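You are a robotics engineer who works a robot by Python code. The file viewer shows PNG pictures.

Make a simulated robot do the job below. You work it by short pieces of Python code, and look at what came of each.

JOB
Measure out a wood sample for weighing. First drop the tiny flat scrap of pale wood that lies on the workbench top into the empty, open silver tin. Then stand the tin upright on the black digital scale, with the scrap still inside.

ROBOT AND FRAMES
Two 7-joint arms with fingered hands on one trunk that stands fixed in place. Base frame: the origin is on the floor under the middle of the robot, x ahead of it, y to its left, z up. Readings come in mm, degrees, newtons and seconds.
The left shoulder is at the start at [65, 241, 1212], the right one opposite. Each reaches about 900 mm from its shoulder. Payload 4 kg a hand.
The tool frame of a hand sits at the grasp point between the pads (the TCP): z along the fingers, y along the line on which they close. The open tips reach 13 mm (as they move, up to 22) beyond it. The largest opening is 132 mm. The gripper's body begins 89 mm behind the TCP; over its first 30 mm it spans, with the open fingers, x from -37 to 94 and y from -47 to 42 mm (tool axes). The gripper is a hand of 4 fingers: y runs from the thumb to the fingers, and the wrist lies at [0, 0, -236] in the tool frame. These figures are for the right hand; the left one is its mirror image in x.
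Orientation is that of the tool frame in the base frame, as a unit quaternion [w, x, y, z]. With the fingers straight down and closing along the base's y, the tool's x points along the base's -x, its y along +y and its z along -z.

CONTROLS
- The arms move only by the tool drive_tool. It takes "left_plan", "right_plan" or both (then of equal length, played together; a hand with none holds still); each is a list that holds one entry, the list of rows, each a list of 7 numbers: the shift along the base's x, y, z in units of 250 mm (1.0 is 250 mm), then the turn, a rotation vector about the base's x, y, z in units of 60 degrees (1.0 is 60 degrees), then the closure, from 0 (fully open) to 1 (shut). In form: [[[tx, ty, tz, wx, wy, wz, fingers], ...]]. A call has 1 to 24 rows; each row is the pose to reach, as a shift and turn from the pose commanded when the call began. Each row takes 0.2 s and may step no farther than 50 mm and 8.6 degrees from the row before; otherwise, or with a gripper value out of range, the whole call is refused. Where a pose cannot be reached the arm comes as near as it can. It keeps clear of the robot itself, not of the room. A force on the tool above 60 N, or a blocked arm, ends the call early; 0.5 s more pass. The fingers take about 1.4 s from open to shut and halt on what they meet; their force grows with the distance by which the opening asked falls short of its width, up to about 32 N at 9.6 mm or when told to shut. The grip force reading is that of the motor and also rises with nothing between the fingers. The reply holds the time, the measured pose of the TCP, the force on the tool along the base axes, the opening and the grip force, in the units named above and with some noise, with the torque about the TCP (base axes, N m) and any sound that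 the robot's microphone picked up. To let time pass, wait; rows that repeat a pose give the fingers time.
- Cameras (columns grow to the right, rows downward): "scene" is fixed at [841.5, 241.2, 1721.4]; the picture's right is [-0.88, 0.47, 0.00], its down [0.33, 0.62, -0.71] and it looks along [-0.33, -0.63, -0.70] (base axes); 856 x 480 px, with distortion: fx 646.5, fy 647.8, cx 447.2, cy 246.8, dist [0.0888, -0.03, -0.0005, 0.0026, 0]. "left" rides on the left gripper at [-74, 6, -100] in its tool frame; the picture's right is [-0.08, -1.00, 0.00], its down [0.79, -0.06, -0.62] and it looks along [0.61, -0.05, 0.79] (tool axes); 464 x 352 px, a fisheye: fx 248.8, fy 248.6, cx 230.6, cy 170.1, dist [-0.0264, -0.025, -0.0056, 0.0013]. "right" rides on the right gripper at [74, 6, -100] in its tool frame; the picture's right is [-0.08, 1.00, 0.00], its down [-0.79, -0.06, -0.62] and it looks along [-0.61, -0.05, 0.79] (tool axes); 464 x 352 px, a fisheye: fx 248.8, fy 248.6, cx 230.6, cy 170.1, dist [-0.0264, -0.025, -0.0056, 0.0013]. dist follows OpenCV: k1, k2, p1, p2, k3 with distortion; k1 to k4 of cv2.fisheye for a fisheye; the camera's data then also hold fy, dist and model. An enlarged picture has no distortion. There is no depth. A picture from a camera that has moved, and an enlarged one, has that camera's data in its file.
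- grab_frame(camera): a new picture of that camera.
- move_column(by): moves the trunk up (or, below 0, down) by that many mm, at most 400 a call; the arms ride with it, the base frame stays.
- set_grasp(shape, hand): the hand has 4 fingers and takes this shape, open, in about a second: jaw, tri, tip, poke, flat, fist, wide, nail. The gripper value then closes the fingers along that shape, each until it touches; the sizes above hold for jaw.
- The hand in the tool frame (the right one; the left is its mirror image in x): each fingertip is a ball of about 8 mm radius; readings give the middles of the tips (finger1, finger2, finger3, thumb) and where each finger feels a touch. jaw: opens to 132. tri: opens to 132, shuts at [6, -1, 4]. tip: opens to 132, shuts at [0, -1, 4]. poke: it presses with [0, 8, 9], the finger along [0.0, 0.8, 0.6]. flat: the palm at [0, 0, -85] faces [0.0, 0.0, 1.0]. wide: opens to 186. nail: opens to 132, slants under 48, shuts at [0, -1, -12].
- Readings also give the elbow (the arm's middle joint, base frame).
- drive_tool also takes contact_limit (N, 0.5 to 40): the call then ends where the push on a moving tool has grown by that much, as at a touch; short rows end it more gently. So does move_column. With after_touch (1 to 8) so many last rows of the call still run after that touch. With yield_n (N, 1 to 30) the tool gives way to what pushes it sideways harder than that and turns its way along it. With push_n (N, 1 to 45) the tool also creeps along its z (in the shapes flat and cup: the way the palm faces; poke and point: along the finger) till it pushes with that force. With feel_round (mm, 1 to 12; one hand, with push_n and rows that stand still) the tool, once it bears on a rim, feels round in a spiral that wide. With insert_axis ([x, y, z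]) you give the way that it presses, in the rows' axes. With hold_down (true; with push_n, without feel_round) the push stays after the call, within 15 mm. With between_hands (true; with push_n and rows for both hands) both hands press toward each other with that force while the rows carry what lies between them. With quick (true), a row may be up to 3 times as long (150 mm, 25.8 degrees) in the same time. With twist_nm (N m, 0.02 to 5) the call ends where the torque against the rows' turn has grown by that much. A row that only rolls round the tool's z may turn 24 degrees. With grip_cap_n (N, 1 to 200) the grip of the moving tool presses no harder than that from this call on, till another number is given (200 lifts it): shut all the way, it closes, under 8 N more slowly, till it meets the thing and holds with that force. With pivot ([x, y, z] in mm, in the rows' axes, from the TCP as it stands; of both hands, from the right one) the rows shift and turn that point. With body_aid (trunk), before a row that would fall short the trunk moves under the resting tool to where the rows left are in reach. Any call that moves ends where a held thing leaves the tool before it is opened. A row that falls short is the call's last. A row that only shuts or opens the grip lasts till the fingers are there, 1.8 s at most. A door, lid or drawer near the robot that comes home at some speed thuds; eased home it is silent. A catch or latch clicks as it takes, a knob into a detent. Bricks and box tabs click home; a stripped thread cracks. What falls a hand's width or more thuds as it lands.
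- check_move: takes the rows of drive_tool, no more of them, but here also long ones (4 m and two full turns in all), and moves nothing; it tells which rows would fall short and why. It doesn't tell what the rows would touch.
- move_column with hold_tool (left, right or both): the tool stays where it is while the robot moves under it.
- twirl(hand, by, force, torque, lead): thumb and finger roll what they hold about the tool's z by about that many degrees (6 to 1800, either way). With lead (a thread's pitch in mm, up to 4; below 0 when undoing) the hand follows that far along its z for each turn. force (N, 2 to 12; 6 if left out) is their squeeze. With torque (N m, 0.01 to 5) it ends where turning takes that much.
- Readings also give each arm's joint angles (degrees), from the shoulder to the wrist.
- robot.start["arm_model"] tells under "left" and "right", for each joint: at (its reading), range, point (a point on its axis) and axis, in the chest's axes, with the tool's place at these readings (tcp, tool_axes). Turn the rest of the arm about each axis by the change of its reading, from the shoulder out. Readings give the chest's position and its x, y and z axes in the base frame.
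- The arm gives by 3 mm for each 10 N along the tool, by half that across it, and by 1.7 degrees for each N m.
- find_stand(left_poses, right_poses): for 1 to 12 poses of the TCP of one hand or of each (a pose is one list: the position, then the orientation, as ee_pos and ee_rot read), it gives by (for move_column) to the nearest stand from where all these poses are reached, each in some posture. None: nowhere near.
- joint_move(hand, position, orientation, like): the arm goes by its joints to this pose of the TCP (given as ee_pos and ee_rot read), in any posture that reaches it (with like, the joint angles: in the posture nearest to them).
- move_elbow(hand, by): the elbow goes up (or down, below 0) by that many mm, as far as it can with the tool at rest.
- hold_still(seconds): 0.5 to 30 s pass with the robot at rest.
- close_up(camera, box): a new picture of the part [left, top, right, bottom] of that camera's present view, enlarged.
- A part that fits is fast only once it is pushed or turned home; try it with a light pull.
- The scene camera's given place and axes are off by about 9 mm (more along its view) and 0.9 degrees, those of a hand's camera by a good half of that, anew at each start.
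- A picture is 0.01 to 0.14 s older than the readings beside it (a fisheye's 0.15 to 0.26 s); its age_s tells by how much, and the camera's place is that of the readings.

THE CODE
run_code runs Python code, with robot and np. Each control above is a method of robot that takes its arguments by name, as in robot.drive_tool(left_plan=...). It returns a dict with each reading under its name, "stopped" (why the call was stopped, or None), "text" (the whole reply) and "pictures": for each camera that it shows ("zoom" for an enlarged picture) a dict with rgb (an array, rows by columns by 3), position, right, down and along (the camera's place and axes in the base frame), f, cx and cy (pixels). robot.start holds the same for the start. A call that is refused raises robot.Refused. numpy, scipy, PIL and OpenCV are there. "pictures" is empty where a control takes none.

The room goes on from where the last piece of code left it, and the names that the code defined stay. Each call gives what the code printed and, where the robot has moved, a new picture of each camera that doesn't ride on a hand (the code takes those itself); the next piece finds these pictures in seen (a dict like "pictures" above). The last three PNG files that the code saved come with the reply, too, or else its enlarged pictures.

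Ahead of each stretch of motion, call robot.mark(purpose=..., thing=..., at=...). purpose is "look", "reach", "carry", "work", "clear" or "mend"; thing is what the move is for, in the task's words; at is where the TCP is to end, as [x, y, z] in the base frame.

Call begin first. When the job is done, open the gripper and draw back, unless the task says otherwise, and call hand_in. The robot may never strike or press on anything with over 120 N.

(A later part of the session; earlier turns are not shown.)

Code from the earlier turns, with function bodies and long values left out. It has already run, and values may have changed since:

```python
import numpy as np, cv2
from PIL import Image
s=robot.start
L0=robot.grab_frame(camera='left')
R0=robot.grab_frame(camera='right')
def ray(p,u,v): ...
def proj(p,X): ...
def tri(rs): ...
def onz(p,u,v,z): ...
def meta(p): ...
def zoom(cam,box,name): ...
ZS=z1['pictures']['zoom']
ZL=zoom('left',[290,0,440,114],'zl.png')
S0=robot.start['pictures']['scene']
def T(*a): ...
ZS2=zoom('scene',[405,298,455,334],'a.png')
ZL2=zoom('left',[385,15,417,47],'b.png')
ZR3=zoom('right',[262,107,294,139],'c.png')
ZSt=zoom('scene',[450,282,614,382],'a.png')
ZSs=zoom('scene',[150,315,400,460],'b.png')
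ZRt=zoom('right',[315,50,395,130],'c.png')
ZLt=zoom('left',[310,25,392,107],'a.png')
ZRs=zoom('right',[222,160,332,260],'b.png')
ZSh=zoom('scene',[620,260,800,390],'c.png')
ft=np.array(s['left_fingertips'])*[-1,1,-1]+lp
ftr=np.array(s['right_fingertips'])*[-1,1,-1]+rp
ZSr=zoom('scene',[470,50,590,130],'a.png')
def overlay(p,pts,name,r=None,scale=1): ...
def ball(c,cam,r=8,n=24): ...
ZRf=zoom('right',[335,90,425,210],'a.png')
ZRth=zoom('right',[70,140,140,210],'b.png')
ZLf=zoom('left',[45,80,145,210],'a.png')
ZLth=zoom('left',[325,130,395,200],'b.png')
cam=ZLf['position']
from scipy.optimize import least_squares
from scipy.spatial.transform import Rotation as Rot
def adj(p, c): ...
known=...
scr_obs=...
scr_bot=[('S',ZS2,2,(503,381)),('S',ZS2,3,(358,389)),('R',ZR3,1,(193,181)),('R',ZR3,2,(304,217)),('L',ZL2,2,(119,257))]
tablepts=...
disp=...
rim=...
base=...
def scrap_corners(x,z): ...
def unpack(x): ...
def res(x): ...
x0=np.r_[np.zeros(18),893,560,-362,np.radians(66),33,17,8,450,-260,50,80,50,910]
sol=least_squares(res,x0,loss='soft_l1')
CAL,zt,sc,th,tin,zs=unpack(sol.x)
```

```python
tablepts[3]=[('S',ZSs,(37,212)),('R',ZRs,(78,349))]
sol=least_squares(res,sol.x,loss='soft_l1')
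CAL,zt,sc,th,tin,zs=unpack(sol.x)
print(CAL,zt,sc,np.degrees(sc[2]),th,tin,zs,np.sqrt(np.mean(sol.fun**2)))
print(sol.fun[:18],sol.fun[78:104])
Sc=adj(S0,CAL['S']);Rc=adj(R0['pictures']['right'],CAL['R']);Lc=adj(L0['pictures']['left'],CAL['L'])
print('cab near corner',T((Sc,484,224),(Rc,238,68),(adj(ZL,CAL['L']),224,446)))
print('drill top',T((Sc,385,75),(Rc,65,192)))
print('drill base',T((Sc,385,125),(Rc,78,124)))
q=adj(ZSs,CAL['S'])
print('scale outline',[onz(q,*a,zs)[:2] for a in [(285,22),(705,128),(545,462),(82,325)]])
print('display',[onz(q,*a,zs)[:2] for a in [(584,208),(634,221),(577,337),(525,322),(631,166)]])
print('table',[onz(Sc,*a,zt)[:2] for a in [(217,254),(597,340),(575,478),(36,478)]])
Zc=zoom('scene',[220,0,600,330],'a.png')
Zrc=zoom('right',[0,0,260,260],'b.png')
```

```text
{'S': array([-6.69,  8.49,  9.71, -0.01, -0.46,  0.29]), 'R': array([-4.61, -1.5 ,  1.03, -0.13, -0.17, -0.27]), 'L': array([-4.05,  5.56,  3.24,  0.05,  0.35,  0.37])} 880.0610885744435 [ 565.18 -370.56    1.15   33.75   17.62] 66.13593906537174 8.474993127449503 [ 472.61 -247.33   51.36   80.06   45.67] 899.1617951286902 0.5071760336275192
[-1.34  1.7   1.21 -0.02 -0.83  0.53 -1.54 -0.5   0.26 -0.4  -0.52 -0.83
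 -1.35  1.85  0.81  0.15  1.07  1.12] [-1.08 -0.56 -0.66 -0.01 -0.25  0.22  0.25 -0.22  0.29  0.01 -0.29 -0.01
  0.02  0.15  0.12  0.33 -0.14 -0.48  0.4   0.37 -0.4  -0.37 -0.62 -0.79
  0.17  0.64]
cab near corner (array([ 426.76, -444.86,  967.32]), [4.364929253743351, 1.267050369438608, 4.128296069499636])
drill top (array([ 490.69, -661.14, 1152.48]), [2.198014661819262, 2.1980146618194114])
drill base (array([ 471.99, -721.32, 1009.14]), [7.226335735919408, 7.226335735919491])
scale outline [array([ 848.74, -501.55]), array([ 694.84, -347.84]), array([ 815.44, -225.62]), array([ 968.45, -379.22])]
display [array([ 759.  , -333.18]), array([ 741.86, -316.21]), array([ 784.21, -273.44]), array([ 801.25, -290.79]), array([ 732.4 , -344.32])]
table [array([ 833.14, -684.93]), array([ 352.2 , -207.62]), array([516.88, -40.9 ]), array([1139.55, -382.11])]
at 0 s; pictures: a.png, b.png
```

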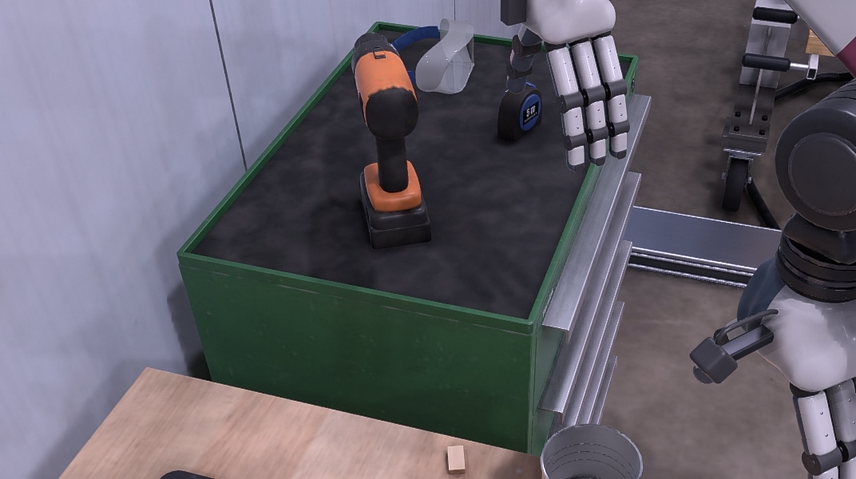

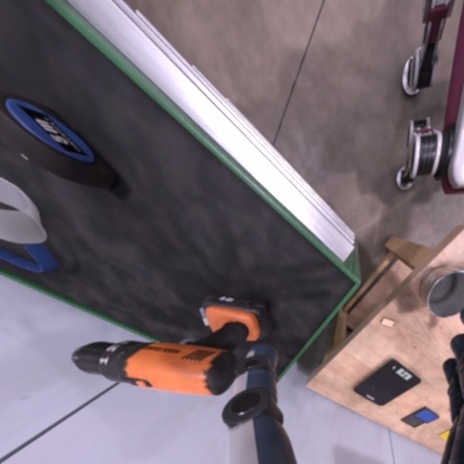

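```python
def q2R(q): return Rot.from_quat([q[1],q[2],q[3],q[0]])
def R2q(R): x,y,z,w=R.as_quat(); return [float(w),float(x),float(y),float(z)]
def toolR(az,tilt=0):
    # az: azimuth of tool x (deg); tilt: fingers lean from straight down toward az
    a=np.radians(az);t=np.radians(tilt);h=np.array([np.cos(a),np.sin(a),0]);up=np.array([0,0,1.])
    z=np.sin(t)*h-np.cos(t)*up;x=np.cos(t)*h+np.sin(t)*up
    return Rot.from_matrix(np.stack([x,np.cross(z,x),z],1))
cmd={'p':np.array(s['right_ee_pos']),'R':toolR(180)}
def row(p,R,g,base=None):
    b=base or cmd
    return [*map(float,(np.array(p)-b['p'])/250),*map(float,np.degrees((R*b['R'].inv()).as_rotvec())/60),float(g)]
way=[([565,-370.6,950],toolR(66.1)),([565,-370.6,885],toolR(66.1)),([565,-370.6,1000],toolR(66.1)),([472.6,-247.3,1000],toolR(66.1)),([472.6,-247.3,950],toolR(66.1)),([472.6,-247.3,1010],toolR(66.1)),
 ([450,-255,990],toolR(20,45)),([472.6,-247.3,925],toolR(20,45)),([472.6,-247.3,990],toolR(20,45)),([832,-363,990],toolR(-5,45)),([832,-363,944],toolR(-5,45))]
r=robot.check_move(right_plan=[[row(p,R,0) for p,R in way]])
print(r['text'])
print(robot.find_stand(right_poses=[[*map(float,p),*R2q(R)] for p,R in way])['text'])
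for t in (0,20,30,35,40):
    print(t,robot.find_stand(right_poses=[[832,-363,944,*R2q(toolR(-9,t))]])['text'])
```

```text
right hand would fall short: row 7, 10, 11 (row 7: joint 4 at its end (1 is at the shoulder); short by 5.0 mm and 8.0 degrees; another posture of the arm reaches the last pose; with body_aid the robot looks for a place from which the rows are in reach)
right fingertips at the last pose, as now bent (base frame): [[845.0, -438.0, 956.0], [829.0, -436.0, 940.0], [813.0, -435.0, 923.0], [842.0, -288.0, 940.0]]
by: None
0 by: None
20 by: -200.0
30 by: -200.0
35 by: -200.0
40 by: -200.0
at 0 s; pictures: scene
```

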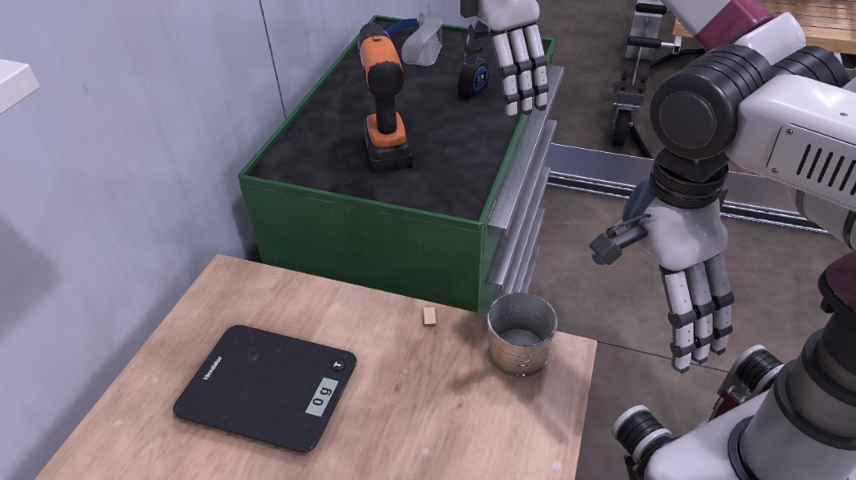

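```python
AM=s['arm_model']['right']
CH_p=np.array(s['chest position']);CH_R=np.array(s['chest axes']).T
print(CH_R)
def fk(q,am=AM,chp=None,chR=None):
    chp=CH_p if chp is None else chp; chR=CH_R if chR is None else chR
    R=np.eye(3);t=np.zeros(3);pts=[]
    for i in range(7):
        a=np.array(am['axis'][i]);a=a/np.linalg.norm(a);p=np.array(am['point'][i])
        pts.append(R@p+t)
        Ri=Rot.from_rotvec(a*np.radians(q[i]-am['at'][i])).as_matrix()
        t=R@(p-Ri@p)+t;R=R@Ri
    tcp=R@np.array(am['tcp'])+t;Rt=R@np.array(am['tool_axes']).T
    return chp+chR@tcp,chR@Rt,[chp+chR@p for p in pts]
q0=np.array(s['right_joint angles'])
p,Rt,pts=fk(q0);print(p,Rt,pts)
lo,hi=np.array(AM['range']).T
def ik(p,R,qi,w=0.02):
    def f(q):
        a,b,_=fk(q)
        return np.r_[a-p,np.degrees((Rot.from_matrix(b)*R.inv()).as_rotvec())*3,w*(q-qi)]
    so=least_squares(f,np.clip(qi,lo+0.01,hi-0.01),bounds=(lo,hi))
    return so.x,np.linalg.norm(so.fun[:3]),np.linalg.norm(so.fun[3:6])/3
from scipy.spatial.transform import Slerp
def follow(way,q,p0,R0_):
    for p,R in way:
        p=np.array(p,float);n=int(max(np.linalg.norm(p-p0)/40,np.degrees((R*R0_.inv()).magnitude())/8))+1
        sl=Slerp([0,1],Rot.concatenate([R0_,R]));we=0
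        for k in range(1,n+1):
            q,e1,e2=ik(p0+(p-p0)*k/n,sl(k/n),q);we=max(we,e1)
        print(p,q.round(0),round(e1,1),round(e2,1),'worst',round(we,1),'elbow',fk(q)[2][3].round(0),'wrist',fk(q)[2][5].round(0))
        p0,R0_=p,R
    return q
follow(way,q0,cmd['p'],cmd['R'])
```

```text
[[ 1.    0.    0.06]
 [ 0.    1.    0.  ]
 [-0.06  0.    1.  ]]
[ 407.84 -448.17 1230.57] [[-1.  0. -0.]
 [ 0.  1.  0.]
 [ 0.  0. -1.]] [array([  64.77, -169.8 , 1213.02]), array([  64.77, -240.8 , 1213.02]), array([  74.69, -334.96, 1253.49]), array([ 125.15, -546.87, 1359.16]), array([ 220.63, -533.19, 1402.86]), array([ 407.93, -448.14, 1466.88]), array([ 407.89, -448.17, 1411.88])]
[ 565.  -370.6  950. ] [128.  41.  27.  88. -57. -57.  47.] 0.0 0.0 worst 0.0 elbow [ 302. -454. 1345.] wrist [ 565. -371. 1186.]
[ 565.  -370.6  885. ] [120.  39.  27.  86. -59. -50.  47.] 0.0 0.0 worst 0.0 elbow [ 322. -448. 1312.] wrist [ 565. -371. 1121.]
[ 565.  -370.6 1000. ] [134.  41.  28.  88. -56. -63.  46.] 0.0 0.0 worst 0.0 elbow [ 287. -455. 1366.] wrist [ 565. -371. 1236.]
[ 472.6 -247.3 1000. ] [142.  34.  28. 115. -59. -53.  71.] 0.0 0.0 worst 0.0 elbow [ 276. -422. 1416.] wrist [ 473. -247. 1236.]
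[ 472.6 -247.3  950. ] [137.  32.  26. 115. -64. -46.  74.] 0.0 0.0 worst 0.0 elbow [ 300. -413. 1396.] wrist [ 473. -247. 1186.]
[ 472.6 -247.3 1010. ] [144.  35.  28. 114. -58. -54.  71.] 0.0 0.0 worst 0.0 elbow [ 272. -424. 1419.] wrist [ 473. -247. 1246.]
[ 450. -255.  990.] [ 140.   79.   28.  144. -136.  -44.  151.] 8.5 3.0 worst 8.5 elbow [ 138. -575. 1251.] wrist [ 309. -323. 1160.]
[ 472.6 -247.3  925. ] [ 116.   71.   37.  140. -162.  -44.  172.] 0.0 0.0 worst 0.0 elbow [ 194. -559. 1240.] wrist [ 316. -304. 1092.]
[ 472.6 -247.3  990. ] [ 130.   74.   36.  144. -143.  -47.  160.] 0.0 0.0 worst 0.0 elbow [ 167. -567. 1259.] wrist [ 316. -304. 1157.]
[ 832. -363.  990.] [105.  32.  51.  55. -91. -30. 131.] 0.0 0.0 worst 0.0 elbow [ 367. -401. 1253.] wrist [ 666. -348. 1157.]
[ 832. -363.  944.] [100.  30.  50.  53. -93. -26. 133.] 0.0 0.0 worst 0.0 elbow [ 373. -394. 1228.] wrist [ 666. -348. 1111.]
at 0 s; pictures: none, as the robot has not moved
```

```python
for az,t,az2 in [(66,45,-5),(50,45,-5),(50,50,-5),(50,55,0),(50,45,10),(40,40,-9)]:
    w2=way[:6]+[([472.6-40*np.cos(np.radians(az)),-247.3-40*np.sin(np.radians(az)),985],toolR(az,t)),([472.6,-247.3,925],toolR(az,t)),([480,-250,975],toolR(az,t)),([650,-305,985],toolR((az+az2)/2,t)),([832,-363,975],toolR(az2,t)),([832,-363,944],toolR(az2,t))]
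    print(az,t,az2,robot.check_move(right_plan=[[row(p,R,0) for p,R in w2]])['text'].split('\n')[0])
    if (az,t,az2)==(50,45,-5): follow(w2,q0,cmd['p'],cmd['R'])
```

```text
66 45 -5 right hand would fall short: row 11 (row 11: the arm is stretched; short by 139.0 mm and 233.0 degrees; another posture of the arm reaches the last pose; with body_aid the robot looks for a place from which the rows are in reach)
50 45 -5 right hand would fall short: row 11 (row 11: the arm is stretched; short by 132.0 mm and 229.0 degrees; another posture of the arm reaches the last pose; with body_aid the robot looks for a place from which the rows are in reach)
[ 565.  -370.6  950. ] [128.  41.  27.  88. -57. -57.  47.] 0.0 0.0 worst 0.0 elbow [ 302. -454. 1345.] wrist [ 565. -371. 1186.]
[ 565.  -370.6  885. ] [120.  39.  27.  86. -59. -50.  47.] 0.0 0.0 worst 0.0 elbow [ 322. -448. 1312.] wrist [ 565. -371. 1121.]
[ 565.  -370.6 1000. ] [134.  41.  28.  88. -56. -63.  46.] 0.0 0.0 worst 0.0 elbow [ 287. -455. 1366.] wrist [ 565. -371. 1236.]
[ 472.6 -247.3 1000. ] [142.  34.  28. 115. -59. -53.  71.] 0.0 0.0 worst 0.0 elbow [ 276. -422. 1416.] wrist [ 473. -247. 1236.]
[ 472.6 -247.3  950. ] [137.  32.  26. 115. -64. -46.  74.] 0.0 0.0 worst 0.0 elbow [ 300. -413. 1396.] wrist [ 473. -247. 1186.]
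[ 472.6 -247.3 1010. ] [144.  35.  28. 114. -58. -54.  71.] 0.0 0.0 worst 0.0 elbow [ 272. -424. 1419.] wrist [ 473. -247. 1246.]
[ 446.89 -277.94  985.  ] [170.  68. -11. 132. -66. -14.  61.] 0.0 0.0 worst 0.0 elbow [ 122. -562. 1324.] wrist [ 340. -406. 1152.]
[ 472.6 -247.3  925. ] [140.  55.   4. 127. -64.   6.  62.] 0.0 0.0 worst 0.0 elbow [ 223. -521. 1336.] wrist [ 365. -375. 1092.]
[ 480. -250.  975.] [151.  59.   4. 128. -62.  -5.  63.] 0.0 0.0 worst 0.0 elbow [ 186. -534. 1347.] wrist [ 373. -378. 1142.]
[ 650. -305.  985.] [137.  35.   8. 104. -41.   6.  80.] 0.0 0.0 worst 0.0 elbow [ 291. -434. 1387.] wrist [ 496. -369. 1152.]
[ 832. -363.  975.] [113.  15.   8.  55. -23. -11.  99.] 0.0 0.0 worst 0.0 elbow [ 388. -326. 1296.] wrist [ 666. -348. 1142.]
[ 832. -363.  944.] [109.  15.   8.  53. -23.  -9.  99.] 0.0 0.0 worst 0.0 elbow [ 393. -325. 1274.] wrist [ 666. -348. 1111.]
50 50 -5 right hand would fall short: row 11 (row 11: the arm is stretched; short by 133.0 mm and 231.0 degrees; another posture of the arm reaches the last pose; with body_aid the robot looks for a place from which the rows are in reach)
50 55 0 every row is in reach
50 45 10 every row is in reach
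40 40 -9 right hand would fall short: row 11 (row 11: the arm is stretched; short by 127.0 mm and 220.0 degrees; another posture of the arm reaches the last pose; with body_aid the robot looks for a place from which the rows are in reach)
at 0 s; pictures: scene
```

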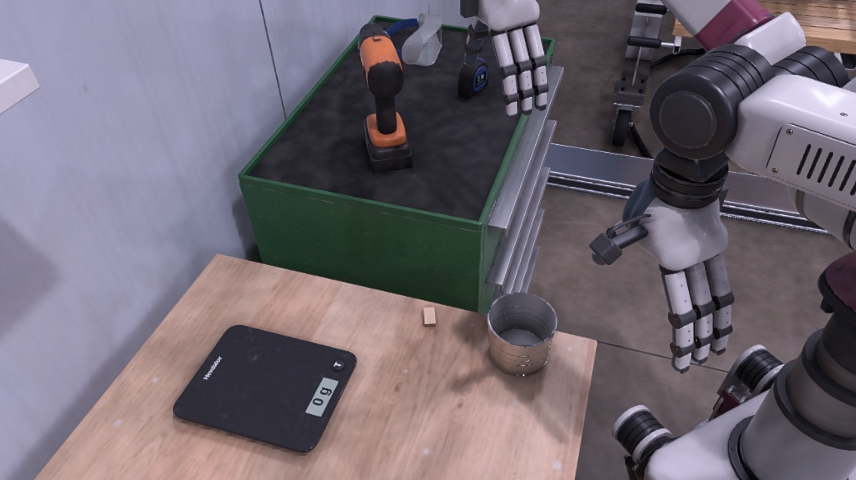

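```python
from scipy.interpolate import CubicSpline, PchipInterpolator
def ease(n,a=0.3):
    t=np.linspace(0,1,401);v=np.minimum(1,np.minimum(t,1-t)/a);v=np.sin(v*np.pi/2)**1.0
    c=np.r_[0,np.cumsum((v[1:]+v[:-1])/2)];c/=c[-1]
    return np.interp(np.arange(1,n+1)/n,t,c)
def bez(P,u):
    P=[np.array(p,float) for p in P]
    while len(P)>1: P=[a+(b-a)*u for a,b in zip(P[:-1],P[1:])]
    return P[0]
def mkrows(poses):
    rows=[row(p,R,g) for p,R,g in poses]
    pp,RR=cmd['p'],cmd['R'];ms=ma=0
    for p,R,g in poses:
        ms=max(ms,np.linalg.norm(np.array(p)-pp));ma=max(ma,np.degrees((R*RR.inv()).magnitude()));pp,RR=np.array(p),R
    print('rows',len(rows),'max step',round(ms,1),round(ma,1))
    return rows
def show(r):
    print('stopped:',r['stopped']);print('\n'.join(l for l in r['text'].split('\n') if not l.startswith('left_')))
def go(poses,**kw):
    r=robot.drive_tool(right_plan=[mkrows(poses)],**kw)
    if r['stopped'] is None and 'push_n' not in kw: cmd['p']=np.array(poses[-1][0],float);cmd['R']=poses[-1][1]
    else: cmd['p']=np.array(r['right_ee_pos']);cmd['R']=poses[-1][1]
    show(r);return r
H=np.array([565.2,-370.6,935])
robot.mark(purpose='reach',thing='scrap of pale wood',at=[565.2,-370.6,884])
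r=robot.set_grasp(shape='nail',hand='right');show(r)
P0=cmd['p'].copy()
us=ease(19,0.25)
poses=[(bez([P0,[520,-385,1190],[565.2,-370.6,1060],H],u),toolR(180+(66.1-180)*u),0.78*min(1,u*1.25)) for u in us]
rows=mkrows(poses)
print(robot.check_move(right_plan=[rows])['text'])
```

```text
stopped: None
t: 0.9
right_ee_pos: [408.0, -449.1, 1230.6]
right_ee_rot: [-0.001, 0.0, 1.0, 0.0]
right_force: [-0.6, 1.2, -0.5]
right_moment: [0.02, 0.0, -0.03]
right_opening: 132.2
right_gripper_force: 0.1
right_shape: nail
right_fingertips: [[22.4, 99.2, -9.9], [-0.1, 74.2, 5.0], [-23.8, 99.6, -9.5], [0.6, -75.3, 4.6]]
right_joint angles: [169.6, 66.1, 38.4, 99.2, -62.1, -107.3, -65.5]
right_elbow: [125.7, -546.4, 1357.2]
trunk travel left (down, up): [-225.0, 126.0]
chest position: [44.8, 0.4, 1214.2]
chest axes: [[0.9983, 0.0, -0.059], [0.0, 1.0, 0.0], [0.059, 0.0, 0.9983]]
rows 19 max step 24.0 7.3
every row is in reach
right fingertips at the last pose, as now bent (base frame): [[666.0, -390.0, 944.0], [633.0, -400.0, 929.0], [647.0, -432.0, 944.0], [496.0, -339.0, 930.0]]
at 1 s; pictures: scene
```

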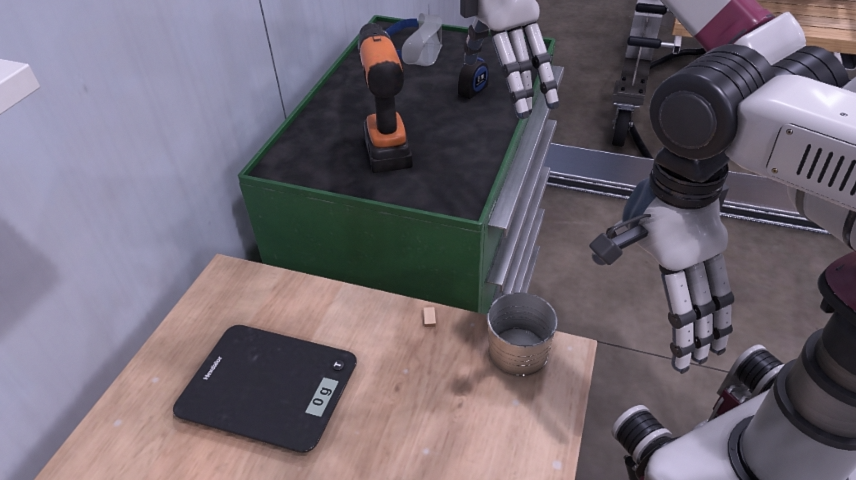

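```python
rH=go(poses)
RH=robot.grab_frame(camera='right')['pictures']['right']
Image.fromarray(RH['rgb']).resize((928,704),Image.LANCZOS).save('a.png')
top=scrap_corners(sc,zt+th)
print(proj(adj(RH,CAL['R']),top))
```

```text
rows 19 max step 24.0 7.3
stopped: None
t: 5.2
right_ee_pos: [564.3, -370.8, 934.0]
right_ee_rot: [0.001, 0.839, 0.545, -0.003]
right_force: [-0.6, 0.4, -0.2]
right_moment: [0.04, 0.02, 0.0]
right_opening: 28.8
right_gripper_force: 0.1
right_shape: nail
right_fingertips: [[22.7, 97.7, -9.4], [0.1, 21.9, -11.1], [-24.2, 97.8, -9.1], [-0.3, -23.6, -13.7]]
right_joint angles: [126.9, 38.8, 24.9, 87.7, -55.6, -54.0, 46.0]
right_elbow: [308.0, -446.6, 1344.4]
right joints allow a turn about the tool's z of: [200.0, -220.0]
trunk travel left (down, up): [-225.0, 126.0]
chest position: [45.0, -0.2, 1215.2]
chest axes: [[0.9984, 0.0, -0.0568], [0.0, 1.0, 0.0001], [0.0568, -0.0001, 0.9984]]
[[251.78 143.86]
 [226.14 145.4 ]
 [221.35 100.02]
 [249.8   98.16]]
at 5 s; pictures: scene, a.png
```

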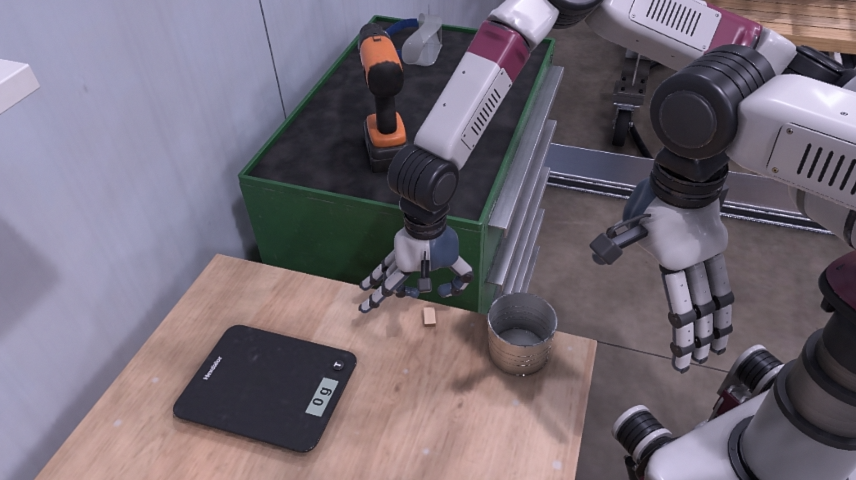

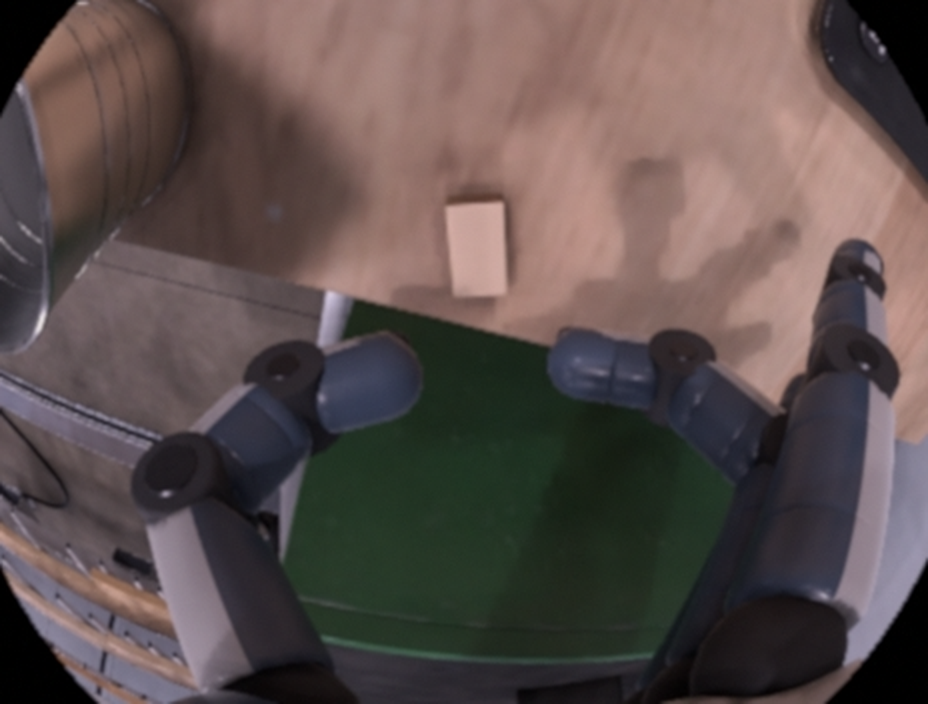

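```python
ZH1=zoom('right',[205,88,275,158],'a.png')
ZH2=zoom('right',[150,110,340,260],'b.png')
ZH3=zoom('scene',[345,250,495,335],'c.png')
def tips(r): 
    return np.array(r['right_ee_pos'])+q2R(r['right_ee_rot']).apply(np.array(r['right_fingertips']))
fH=tips(rH);print(fH)
q=adj(ZH1,CAL['R']);print(proj(q,top));overlay(q,top,'a.png',scale=2)
q=adj(ZH2,CAL['R']);print(proj(q,fH));overlay(q,np.concatenate([ball(c,q['position']) for c in fH]),'b.png',scale=2)
q=adj(ZH3,CAL['S']);print(proj(q,fH));overlay(q,np.concatenate([ball(c,q['position']) for c in fH]),'c.png',scale=1)
print(meta(RH), q2R(rH['right_ee_rot']).inv().apply(RH['position']-np.array(rH['right_ee_pos'])))
```

```text
[[ 662.83 -389.73  943.11]
 [ 584.39 -379.56  945.06]
 [ 643.85 -432.62  943.09]
 [ 542.67 -361.41  947.74]]
[[302.41 374.51]
 [141.86 384.66]
 [110.39  89.21]
 [293.29  75.74]]
[[741.18  83.72]
 [311.67 209.12]
 [631.33 265.45]
 [ 96.96 230.29]]
[[123.69 325.79]
 [399.01 242.16]
 [126.49 197.6 ]
 [562.69 225.09]]
{'position': array([ 601.5, -305.9, 1034.3]), 'right': array([ 0.88, -0.48, -0.  ]), 'down': array([-0.37, -0.69,  0.62]), 'along': array([-0.3 , -0.54, -0.79]), 'f': 248.8, 'cx': 230.6, 'cy': 170.1, 'fy': 248.6, 'dist': array([-0.03, -0.03, -0.01,  0.  ]), 'model': 'fisheye', 'age_s': 0.247} [  73.8     7.45 -100.77]
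at 5 s; pictures: a.png, b.png, c.png
```

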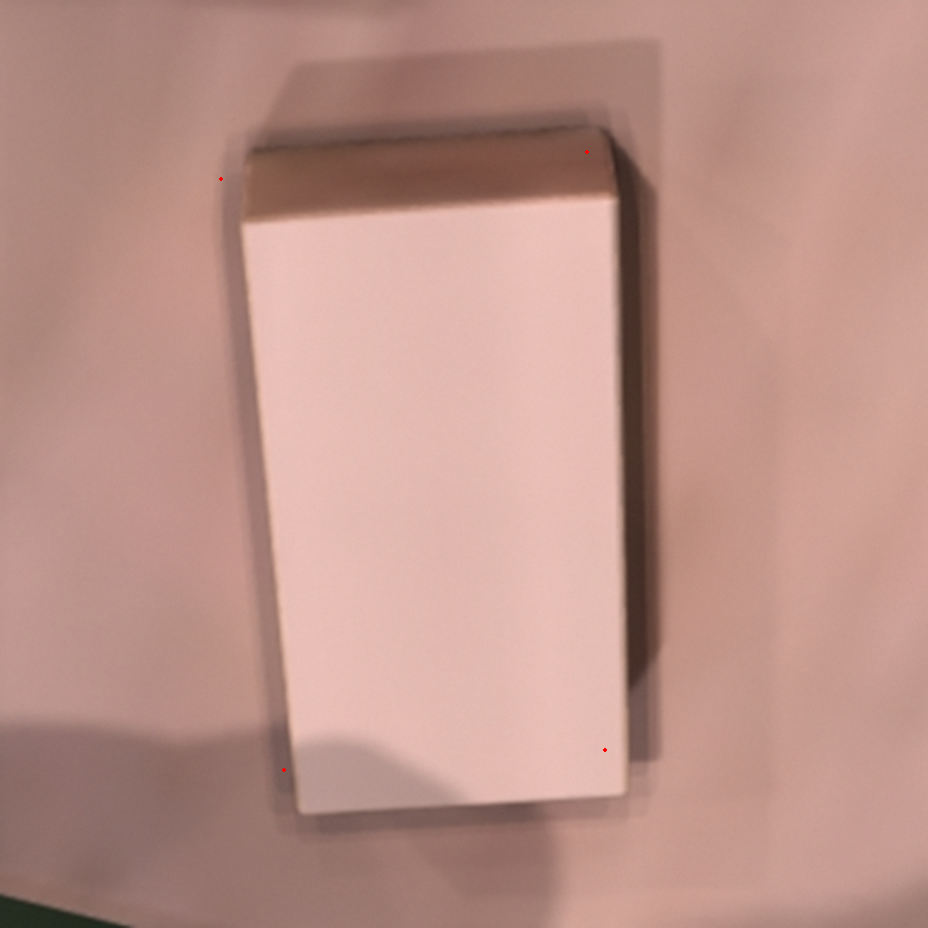

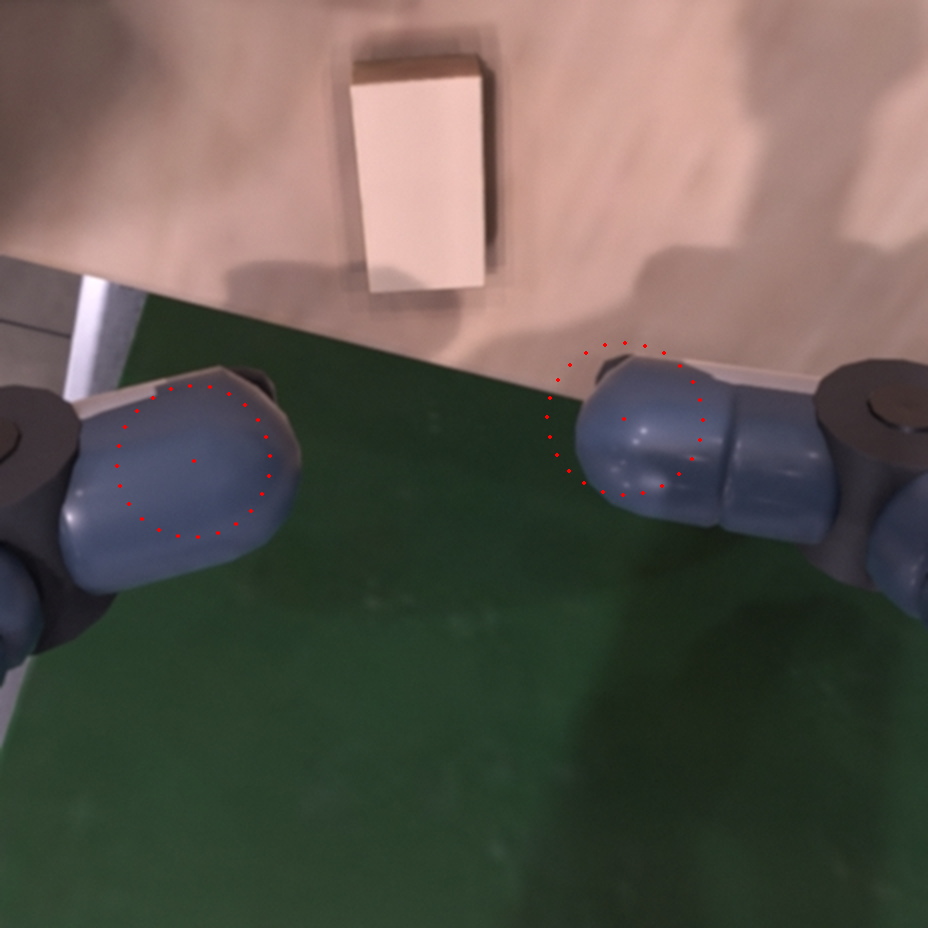

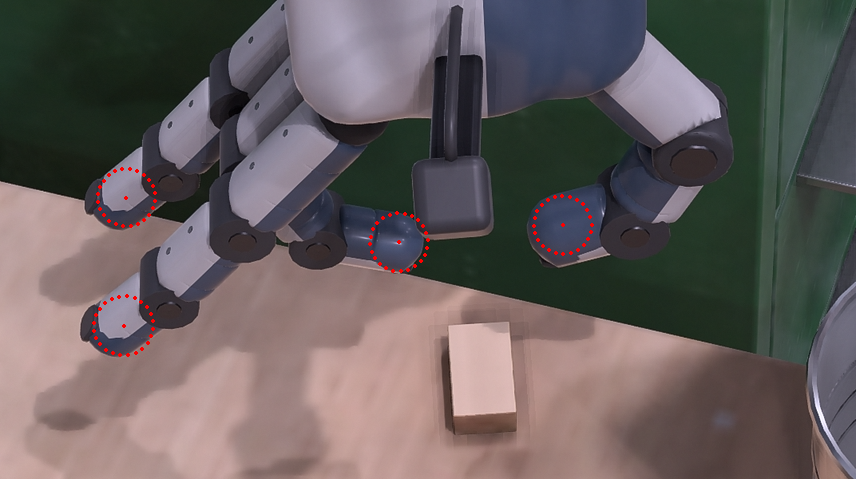

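```python
known+= [('S',ZH3,fH[1],(395,240),2.5),('S',ZH3,fH[3],(560,227),2.5),('S',ZH3,fH[0],(120,325),4),('S',ZH3,fH[2],(123,198),4),
 ('R2',ZH2,fH[1],(654/2,435/2),4),('R2',ZH2,fH[3],(212/2,464/2),4)]
scr_obs.append(('R2',ZH1,[(312.3,396.3),(149.8,405.8),(121.8,111.3),(307.3,98.3)]))
scr_bot+=[('R2',ZH1,2,(124.5,75)),('R2',ZH1,3,(301,63.5))]
def unpack(x):
    return dict(S=x[0:6],R=x[6:12]+x[37:43],L=x[12:18],R2=x[6:12]+x[31:37],Rm=x[6:12]),x[18],x[19:24],x[24],x[25:30],x[30]
res_old=res
def res2(x):
    return np.r_[res_old(x),x[31:37]/[.8,.8,.8,.2,.2,.2],x[37:43]/[.8,.8,.8,.2,.2,.2]]
sol=least_squares(res2,np.r_[sol.x[:31],np.zeros(12)],loss='soft_l1')
CAL,zt,sc,th,tin,zs=unpack(sol.x)
print(CAL,zt,sc,np.degrees(sc[2]),th,tin,zs,np.sqrt(np.mean(sol.fun**2)))
print(np.sqrt(np.diag(np.linalg.inv(sol.jac.T@sol.jac)))[18:31])
```

```text
{'S': array([-7.3 , 10.99, 10.97,  0.15, -0.38,  0.2 ]), 'R': array([-5.42, -1.68,  1.13, -0.09, -0.03, -0.31]), 'L': array([-4.26,  5.49,  3.47, -0.05,  0.38,  0.43]), 'R2': array([-6.79, -2.58,  1.48,  0.09, -0.12, -0.42]), 'Rm': array([-6.1 , -2.13,  1.3 , -0.  , -0.07, -0.36])} 880.6100043981503 [ 564.18 -370.29    1.15   33.77   17.66] 66.03868399040917 8.610204693568248 [ 471.81 -247.35   51.36   79.77   45.62] 899.5782644902249 0.5250561437350352
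[1.16 0.49 0.73 0.01 0.29 0.18 0.34 0.61 0.66 0.21 0.7  0.41 1.37]
at 5 s; pictures: none, as the robot has not moved
```

```python
RG=toolR(66.1)*Rot.from_rotvec([np.radians(-1.5),0,0])
yt=RG.apply([0,1,0])
G=np.array([sc[0],sc[1],883.])+1.2*np.array([yt[0],yt[1],0])
print(G)
P0=cmd['p'].copy();sl=Slerp([0,1],Rot.concatenate([cmd['R'],RG]))
r=go([(P0+(G-P0)*u,sl(u),0.78) for u in ease(6,0.4)])
print(tips(r))
r=go([(cmd['p'],RG,0.78)]*4,push_n=3)
print(tips(r))
Z=zoom('scene',[365,270,485,338],'a.png')
Z2=zoom('right',[150,110,340,260],'b.png')
```

```text
[ 565.28 -370.77  883.  ]
rows 6 max step 12.2 0.4
stopped: None
t: 6.8
right_ee_pos: [564.3, -367.8, 885.2]
right_ee_rot: [0.01, 0.839, 0.544, 0.007]
right_force: [-0.1, -0.1, 0.6]
right_moment: [-0.02, -0.03, 0.01]
right_opening: 29.4
right_gripper_force: 0.1
right_shape: nail
right_fingertips: [[23.1, 97.5, -7.8], [0.1, 21.9, -11.1], [-23.2, 97.3, -7.5], [-0.3, -23.6, -13.7]]
right_joint angles: [122.8, 37.7, 23.4, 88.3, -58.3, -46.9, 48.6]
right_elbow: [323.7, -441.5, 1319.0]
right joints allow a turn about the tool's z of: [200.0, -220.0]
trunk travel left (down, up): [-225.0, 126.0]
chest position: [45.9, 0.3, 1210.2]
chest axes: [[0.998, 0.0, -0.0632], [0.0, 1.0, -0.0001], [0.0632, 0.0001, 0.998]]
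[[ 662.54 -386.41  895.4 ]
 [ 584.08 -376.54  896.83]
 [ 643.47 -428.6   895.05]
 [ 542.33 -358.32  898.32]]
rows 4 max step 0 0
stopped: None
t: 8.0
right_ee_pos: [564.2, -369.1, 878.8]
right_ee_rot: [0.01, 0.839, 0.544, 0.007]
right_force: [0.6, -0.5, 0.1]
right_mean force: [0.21, -0.14, 0.12]
right_moment: [-0.01, 0.02, 0.02]
right_opening: 29.4
right_gripper_force: 0.0
right_shape: nail
right_fingertips: [[23.4, 102.1, -11.3], [0.1, 21.9, -11.1], [-23.3, 102.1, -11.9], [-0.3, -23.6, -13.7]]
right_joint angles: [122.2, 37.6, 23.4, 88.1, -58.3, -46.4, 48.6]
right_elbow: [325.6, -439.3, 1318.4]
right joints allow a turn about the tool's z of: [200.0, -220.0]
trunk travel left (down, up): [-225.0, 126.0]
chest position: [46.4, 0.2, 1210.1]
chest axes: [[0.998, 0.0, -0.0637], [0.0, 1.0, 0.0], [0.0637, 0.0, 0.998]]
[[ 666.68 -389.28  892.61]
 [ 583.98 -377.84  890.43]
 [ 647.61 -431.91  893.17]
 [ 542.23 -359.62  891.92]]
at 8 s; pictures: scene, a.png, b.png
```

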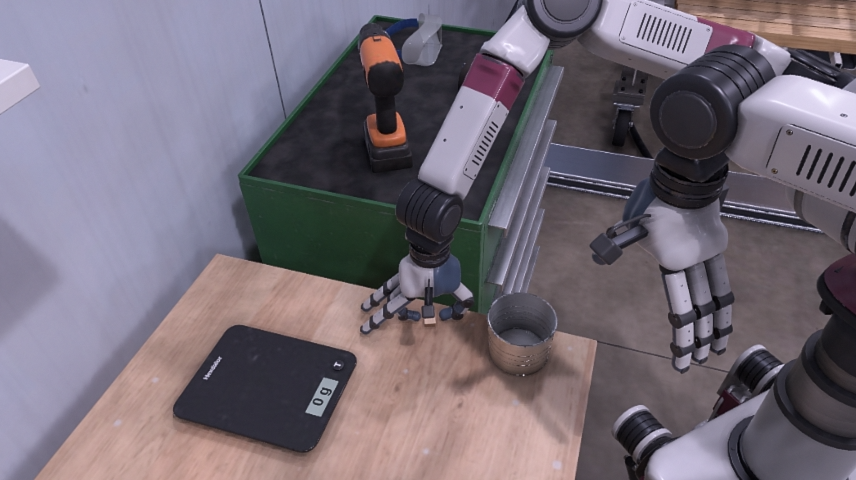

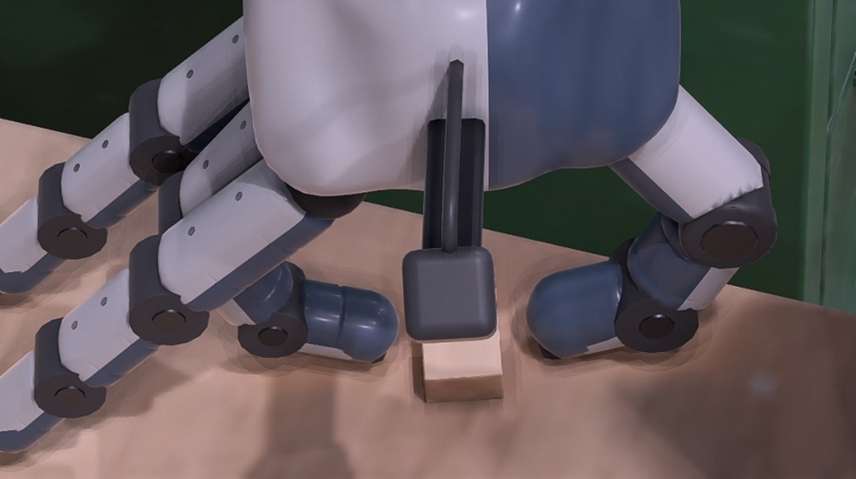

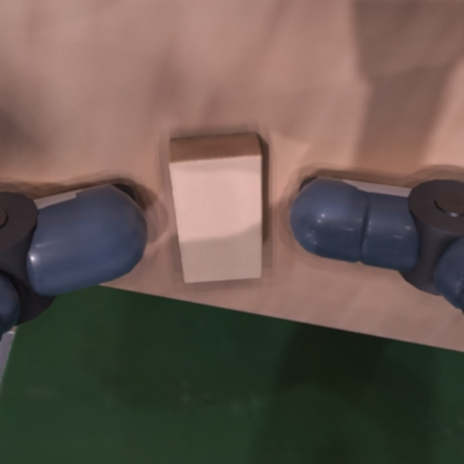

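```python
r=go([(cmd['p'],RG,0.78)]*4,push_n=3)
print(tips(r))
if r.get('right_mean force',r['right_force'])[2]>1.2 or r['right_force'][2]>2:
    r=go([(cmd['p'],RG,1.0)]*2,push_n=3,grip_cap_n=5)
    print(tips(r))
Z=zoom('scene',[365,270,485,338],'a.png')
Z2=zoom('right',[150,110,340,260],'b.png')
```

```text
rows 4 max step 0 0
stopped: None
t: 9.2
right_ee_pos: [563.4, -368.3, 877.3]
right_ee_rot: [0.009, 0.839, 0.545, 0.006]
right_force: [-0.8, 0.6, 3.4]
right_mean force: [-0.63, -0.06, 1.93]
right_moment: [0.06, 0.04, 0.01]
right_opening: 29.7
right_gripper_force: 0.2
right_shape: nail
right_fingertips: [[23.4, 102.1, -11.3], [0.1, 21.9, -11.1], [-23.3, 102.1, -11.9], [-0.3, -23.6, -13.7]]
right_touch: [-, -, -, [-0.8, -24.1, -3.4]]
right_joint angles: [121.9, 37.5, 23.4, 87.9, -58.2, -46.3, 48.4]
right_elbow: [326.7, -438.9, 1316.6]
right joints allow a turn about the tool's z of: [200.0, -220.0]
trunk travel left (down, up): [-225.0, 126.0]
chest position: [46.2, 0.3, 1210.1]
chest axes: [[0.998, 0.0, -0.0635], [0.0, 1.0, -0.0001], [0.0635, 0.0001, 0.998]]
[[ 665.95 -388.32  890.81]
 [ 583.22 -377.01  888.87]
 [ 646.95 -430.98  891.4 ]
 [ 541.45 -358.87  890.49]]
rows 2 max step 0 0
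stopped: None
t: 10.3
right_ee_pos: [565.1, -369.4, 877.1]
right_ee_rot: [0.009, 0.839, 0.544, 0.006]
right_force: [-0.6, -0.1, 2.6]
right_mean force: [-0.53, 0.29, 2.86]
right_moment: [0.03, 0.03, -0.03]
right_opening: 15.7
right_gripper_force: 4.6
right_shape: nail
right_fingertips: [[23.4, 102.1, -11.3], [-0.1, 14.4, -10.9], [-23.3, 102.1, -11.9], [0.1, -19.1, -13.5]]
right_touch: [-, [0.0, 7.6, -9.8], -, [0.6, -15.0, -6.7]]
right_joint angles: [121.9, 37.5, 23.4, 87.8, -58.2, -46.3, 48.5]
right_elbow: [326.7, -438.9, 1316.6]
right joints allow a turn about the tool's z of: [200.0, -220.0]
trunk travel left (down, up): [-225.0, 126.0]
chest position: [46.4, 0.3, 1210.1]
chest axes: [[0.998, 0.0, -0.0638], [0.0, 1.0, -0.0001], [0.0638, 0.0001, 0.998]]
[[ 667.62 -389.59  890.61]
 [ 577.99 -375.27  888.31]
 [ 648.55 -432.22  891.2 ]
 [ 547.44 -361.4   890.18]]
at 10 s; pictures: scene, a.png, b.png
```

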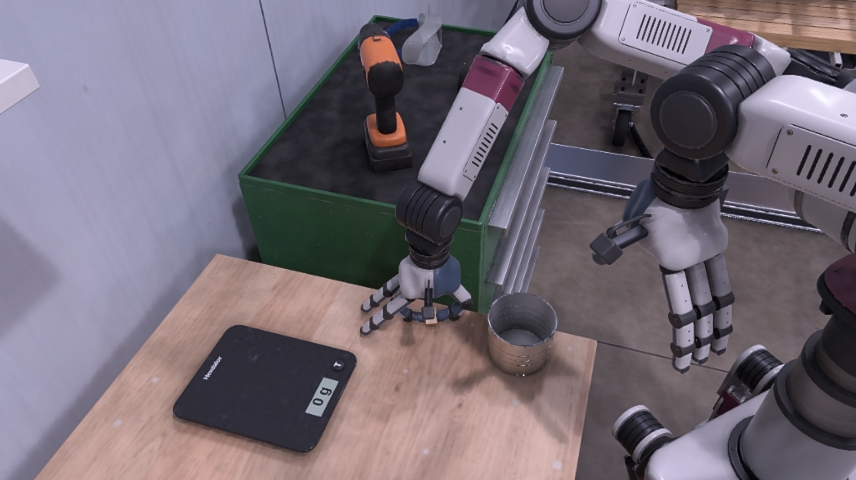

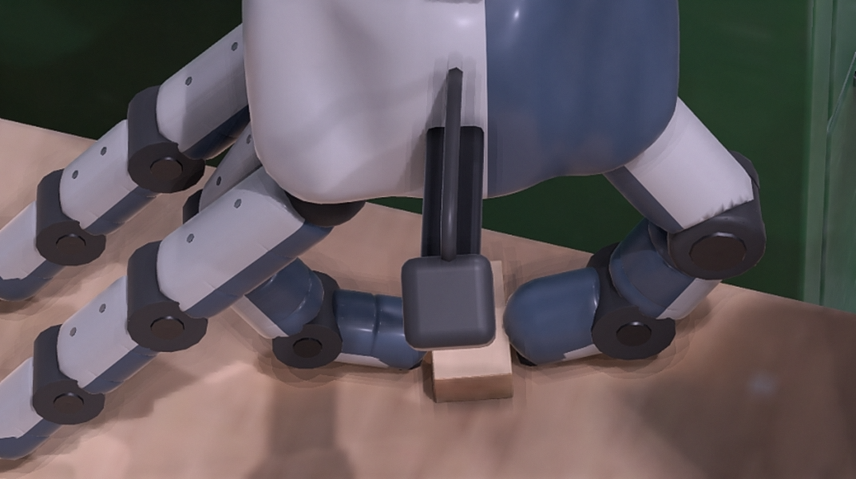

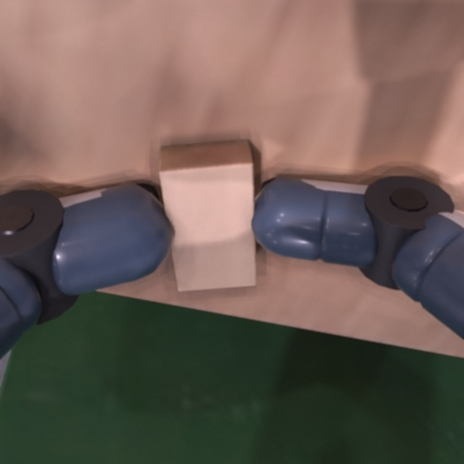

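```python
robot.mark(purpose='carry',thing='scrap of pale wood',at=[472,-247,966])
P0=cmd['p'].copy()
r=go([(P0+[0,0,dz],RG,1.0) for dz in (5,13,21,29,37)])
Z=zoom('scene',[365,255,485,338],'a.png')
Z2=zoom('right',[150,110,340,260],'b.png')
```

```text
rows 5 max step 8.0 0
stopped: None
t: 11.8
right_ee_pos: [565.3, -368.6, 913.1]
right_ee_rot: [0.01, 0.839, 0.544, 0.007]
right_force: [0.2, 0.2, -0.5]
right_moment: [0.0, -0.02, 0.02]
right_opening: 13.6
right_gripper_force: 4.4
right_shape: nail
right_fingertips: [[22.5, 92.3, -3.0], [0.5, 12.3, -10.9], [-22.6, 92.1, -3.0], [0.1, -19.1, -13.5]]
right_touch: [-, [0.4, 7.0, -11.1], -, [0.6, -11.2, -11.8]]
right_joint angles: [126.9, 37.9, 22.9, 89.3, -56.6, -49.6, 47.7]
right_elbow: [314.6, -442.5, 1337.2]
right joints allow a turn about the tool's z of: [200.0, -220.0]
trunk travel left (down, up): [-225.0, 126.0]
chest position: [46.3, -0.3, 1210.6]
chest axes: [[0.998, 0.0, -0.0639], [0.0, 1.0, 0.0], [0.0639, 0.0, 0.998]]
at 12 s; pictures: scene, a.png, b.png
```

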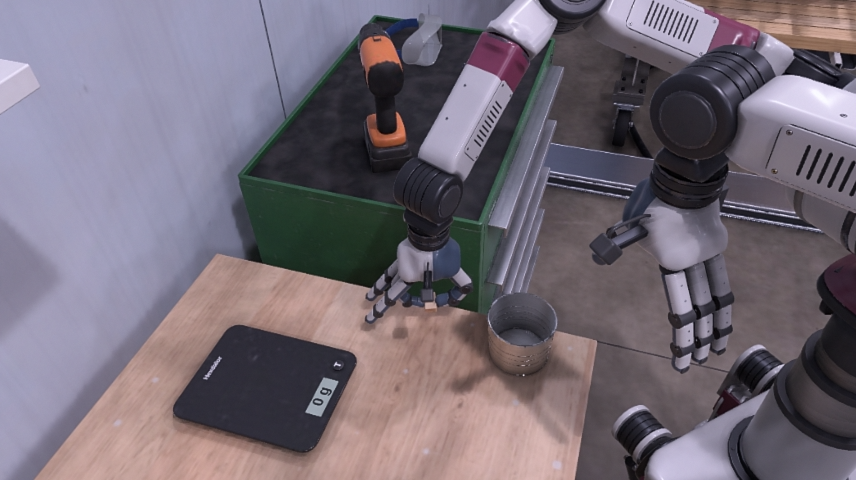

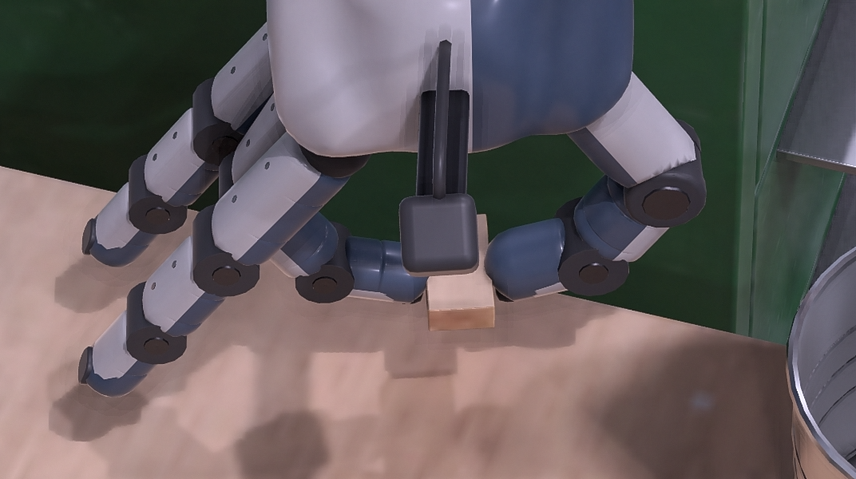

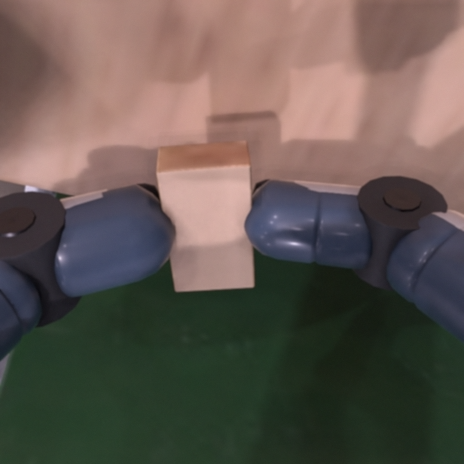

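```python
handpts_nail=[((0,12,-11),9),((0,-19,-13.5),10),((0,42,-13),10),((0,-52,-20),12),((0,-70,-55),12),((0,60,-42),11),((23,92,-3),9),((-23,92,-3),9),((23,78,-25),11),((-23,78,-25),11),((23,62,-52),11),((-23,62,-52),11),((17,-2,-5),3),((-17,-2,-5),3)]
def tin_clear(p,R,hp,c=None,z0=None):
    c=tin[:2] if c is None else c; z0=zt if z0 is None else z0
    best=1e9
    for x,rad in hp:
        X=np.array(p)+R.apply(x);rho=np.linalg.norm(X[:2]-c)
        a=np.array([tin[4],z0]);b=np.array([tin[2],z0+tin[3]]);v=np.array([rho,X[2]])
        t=np.clip((v-a)@(b-a)/((b-a)@(b-a)),0,1);best=min(best,np.linalg.norm(v-a-t*(b-a))-rad)
    return round(best,1)
D=np.array([tin[0]+2.3,tin[1]-1,967.])
P0=cmd['p'].copy()
poses=[(bez([P0,P0+[0,0,80],D+[22,-30,50],D],u),RG,1.0) for u in ease(11,0.35)]
print([tin_clear(p,R,handpts_nail) for p,R,g in poses])
print(np.array([p for p,_,_ in poses]))
assert min(tin_clear(p,R,handpts_nail) for p,R,g in poses)>7
r=go(poses)
RD=robot.grab_frame(camera='right')['pictures']['right']
q=adj(RD,CAL['Rm'])
circ=lambda c,R,z,n=48:[[c[0]+R*np.cos(t),c[1]+R*np.sin(t),z] for t in np.linspace(0,2*np.pi,n,endpoint=False)]
overlay(q,circ(tin[:2],tin[2],zt+tin[3]),'b.png',scale=2)
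Z=zoom('scene',[440,250,620,385],'a.png')
```

```text
[np.float64(35.4), np.float64(39.4), np.float64(37.3), np.float64(32.2), np.float64(32.9), np.float64(36.2), np.float64(34.9), np.float64(31.1), np.float64(23.1), np.float64(14.7), np.float64(11.9)]
[[ 564.98 -369.24  919.88]
 [ 563.36 -367.11  935.15]
 [ 557.94 -359.94  954.66]
 [ 547.99 -346.78  972.48]
 [ 535.02 -329.62  985.11]
 [ 520.44 -310.29  992.04]
 [ 505.52 -290.46  993.08]
 [ 491.72 -272.06  988.2 ]
 [ 481.47 -258.31  979.19]
 [ 475.81 -250.67  970.55]
 [ 474.11 -248.35  967.  ]]
rows 11 max step 25.2 0
stopped: None
t: 14.3
right_ee_pos: [472.8, -247.3, 967.1]
right_ee_rot: [0.01, 0.839, 0.544, 0.006]
right_force: [0.9, -0.5, 0.5]
right_moment: [-0.02, -0.04, 0.0]
right_opening: 13.6
right_gripper_force: 4.4
right_shape: nail
right_fingertips: [[22.5, 92.3, -3.0], [0.5, 12.3, -10.9], [-22.6, 92.1, -3.0], [0.1, -19.1, -13.5]]
right_touch: [-, [0.0, 7.7, -11.2], -, [0.0, -10.4, -11.7]]
right_joint angles: [141.2, 29.3, 22.3, 116.0, -59.9, -43.7, 72.8]
right_elbow: [291.1, -398.2, 1418.5]
right joints allow a turn about the tool's z of: [180.0, -250.0]
trunk travel left (down, up): [-225.0, 126.0]
chest position: [45.8, -0.4, 1213.0]
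chest axes: [[0.9982, 0.0, -0.0592], [0.0, 1.0, -0.0001], [0.0592, 0.0001, 0.9982]]
at 14 s; pictures: scene, b.png, a.png
```

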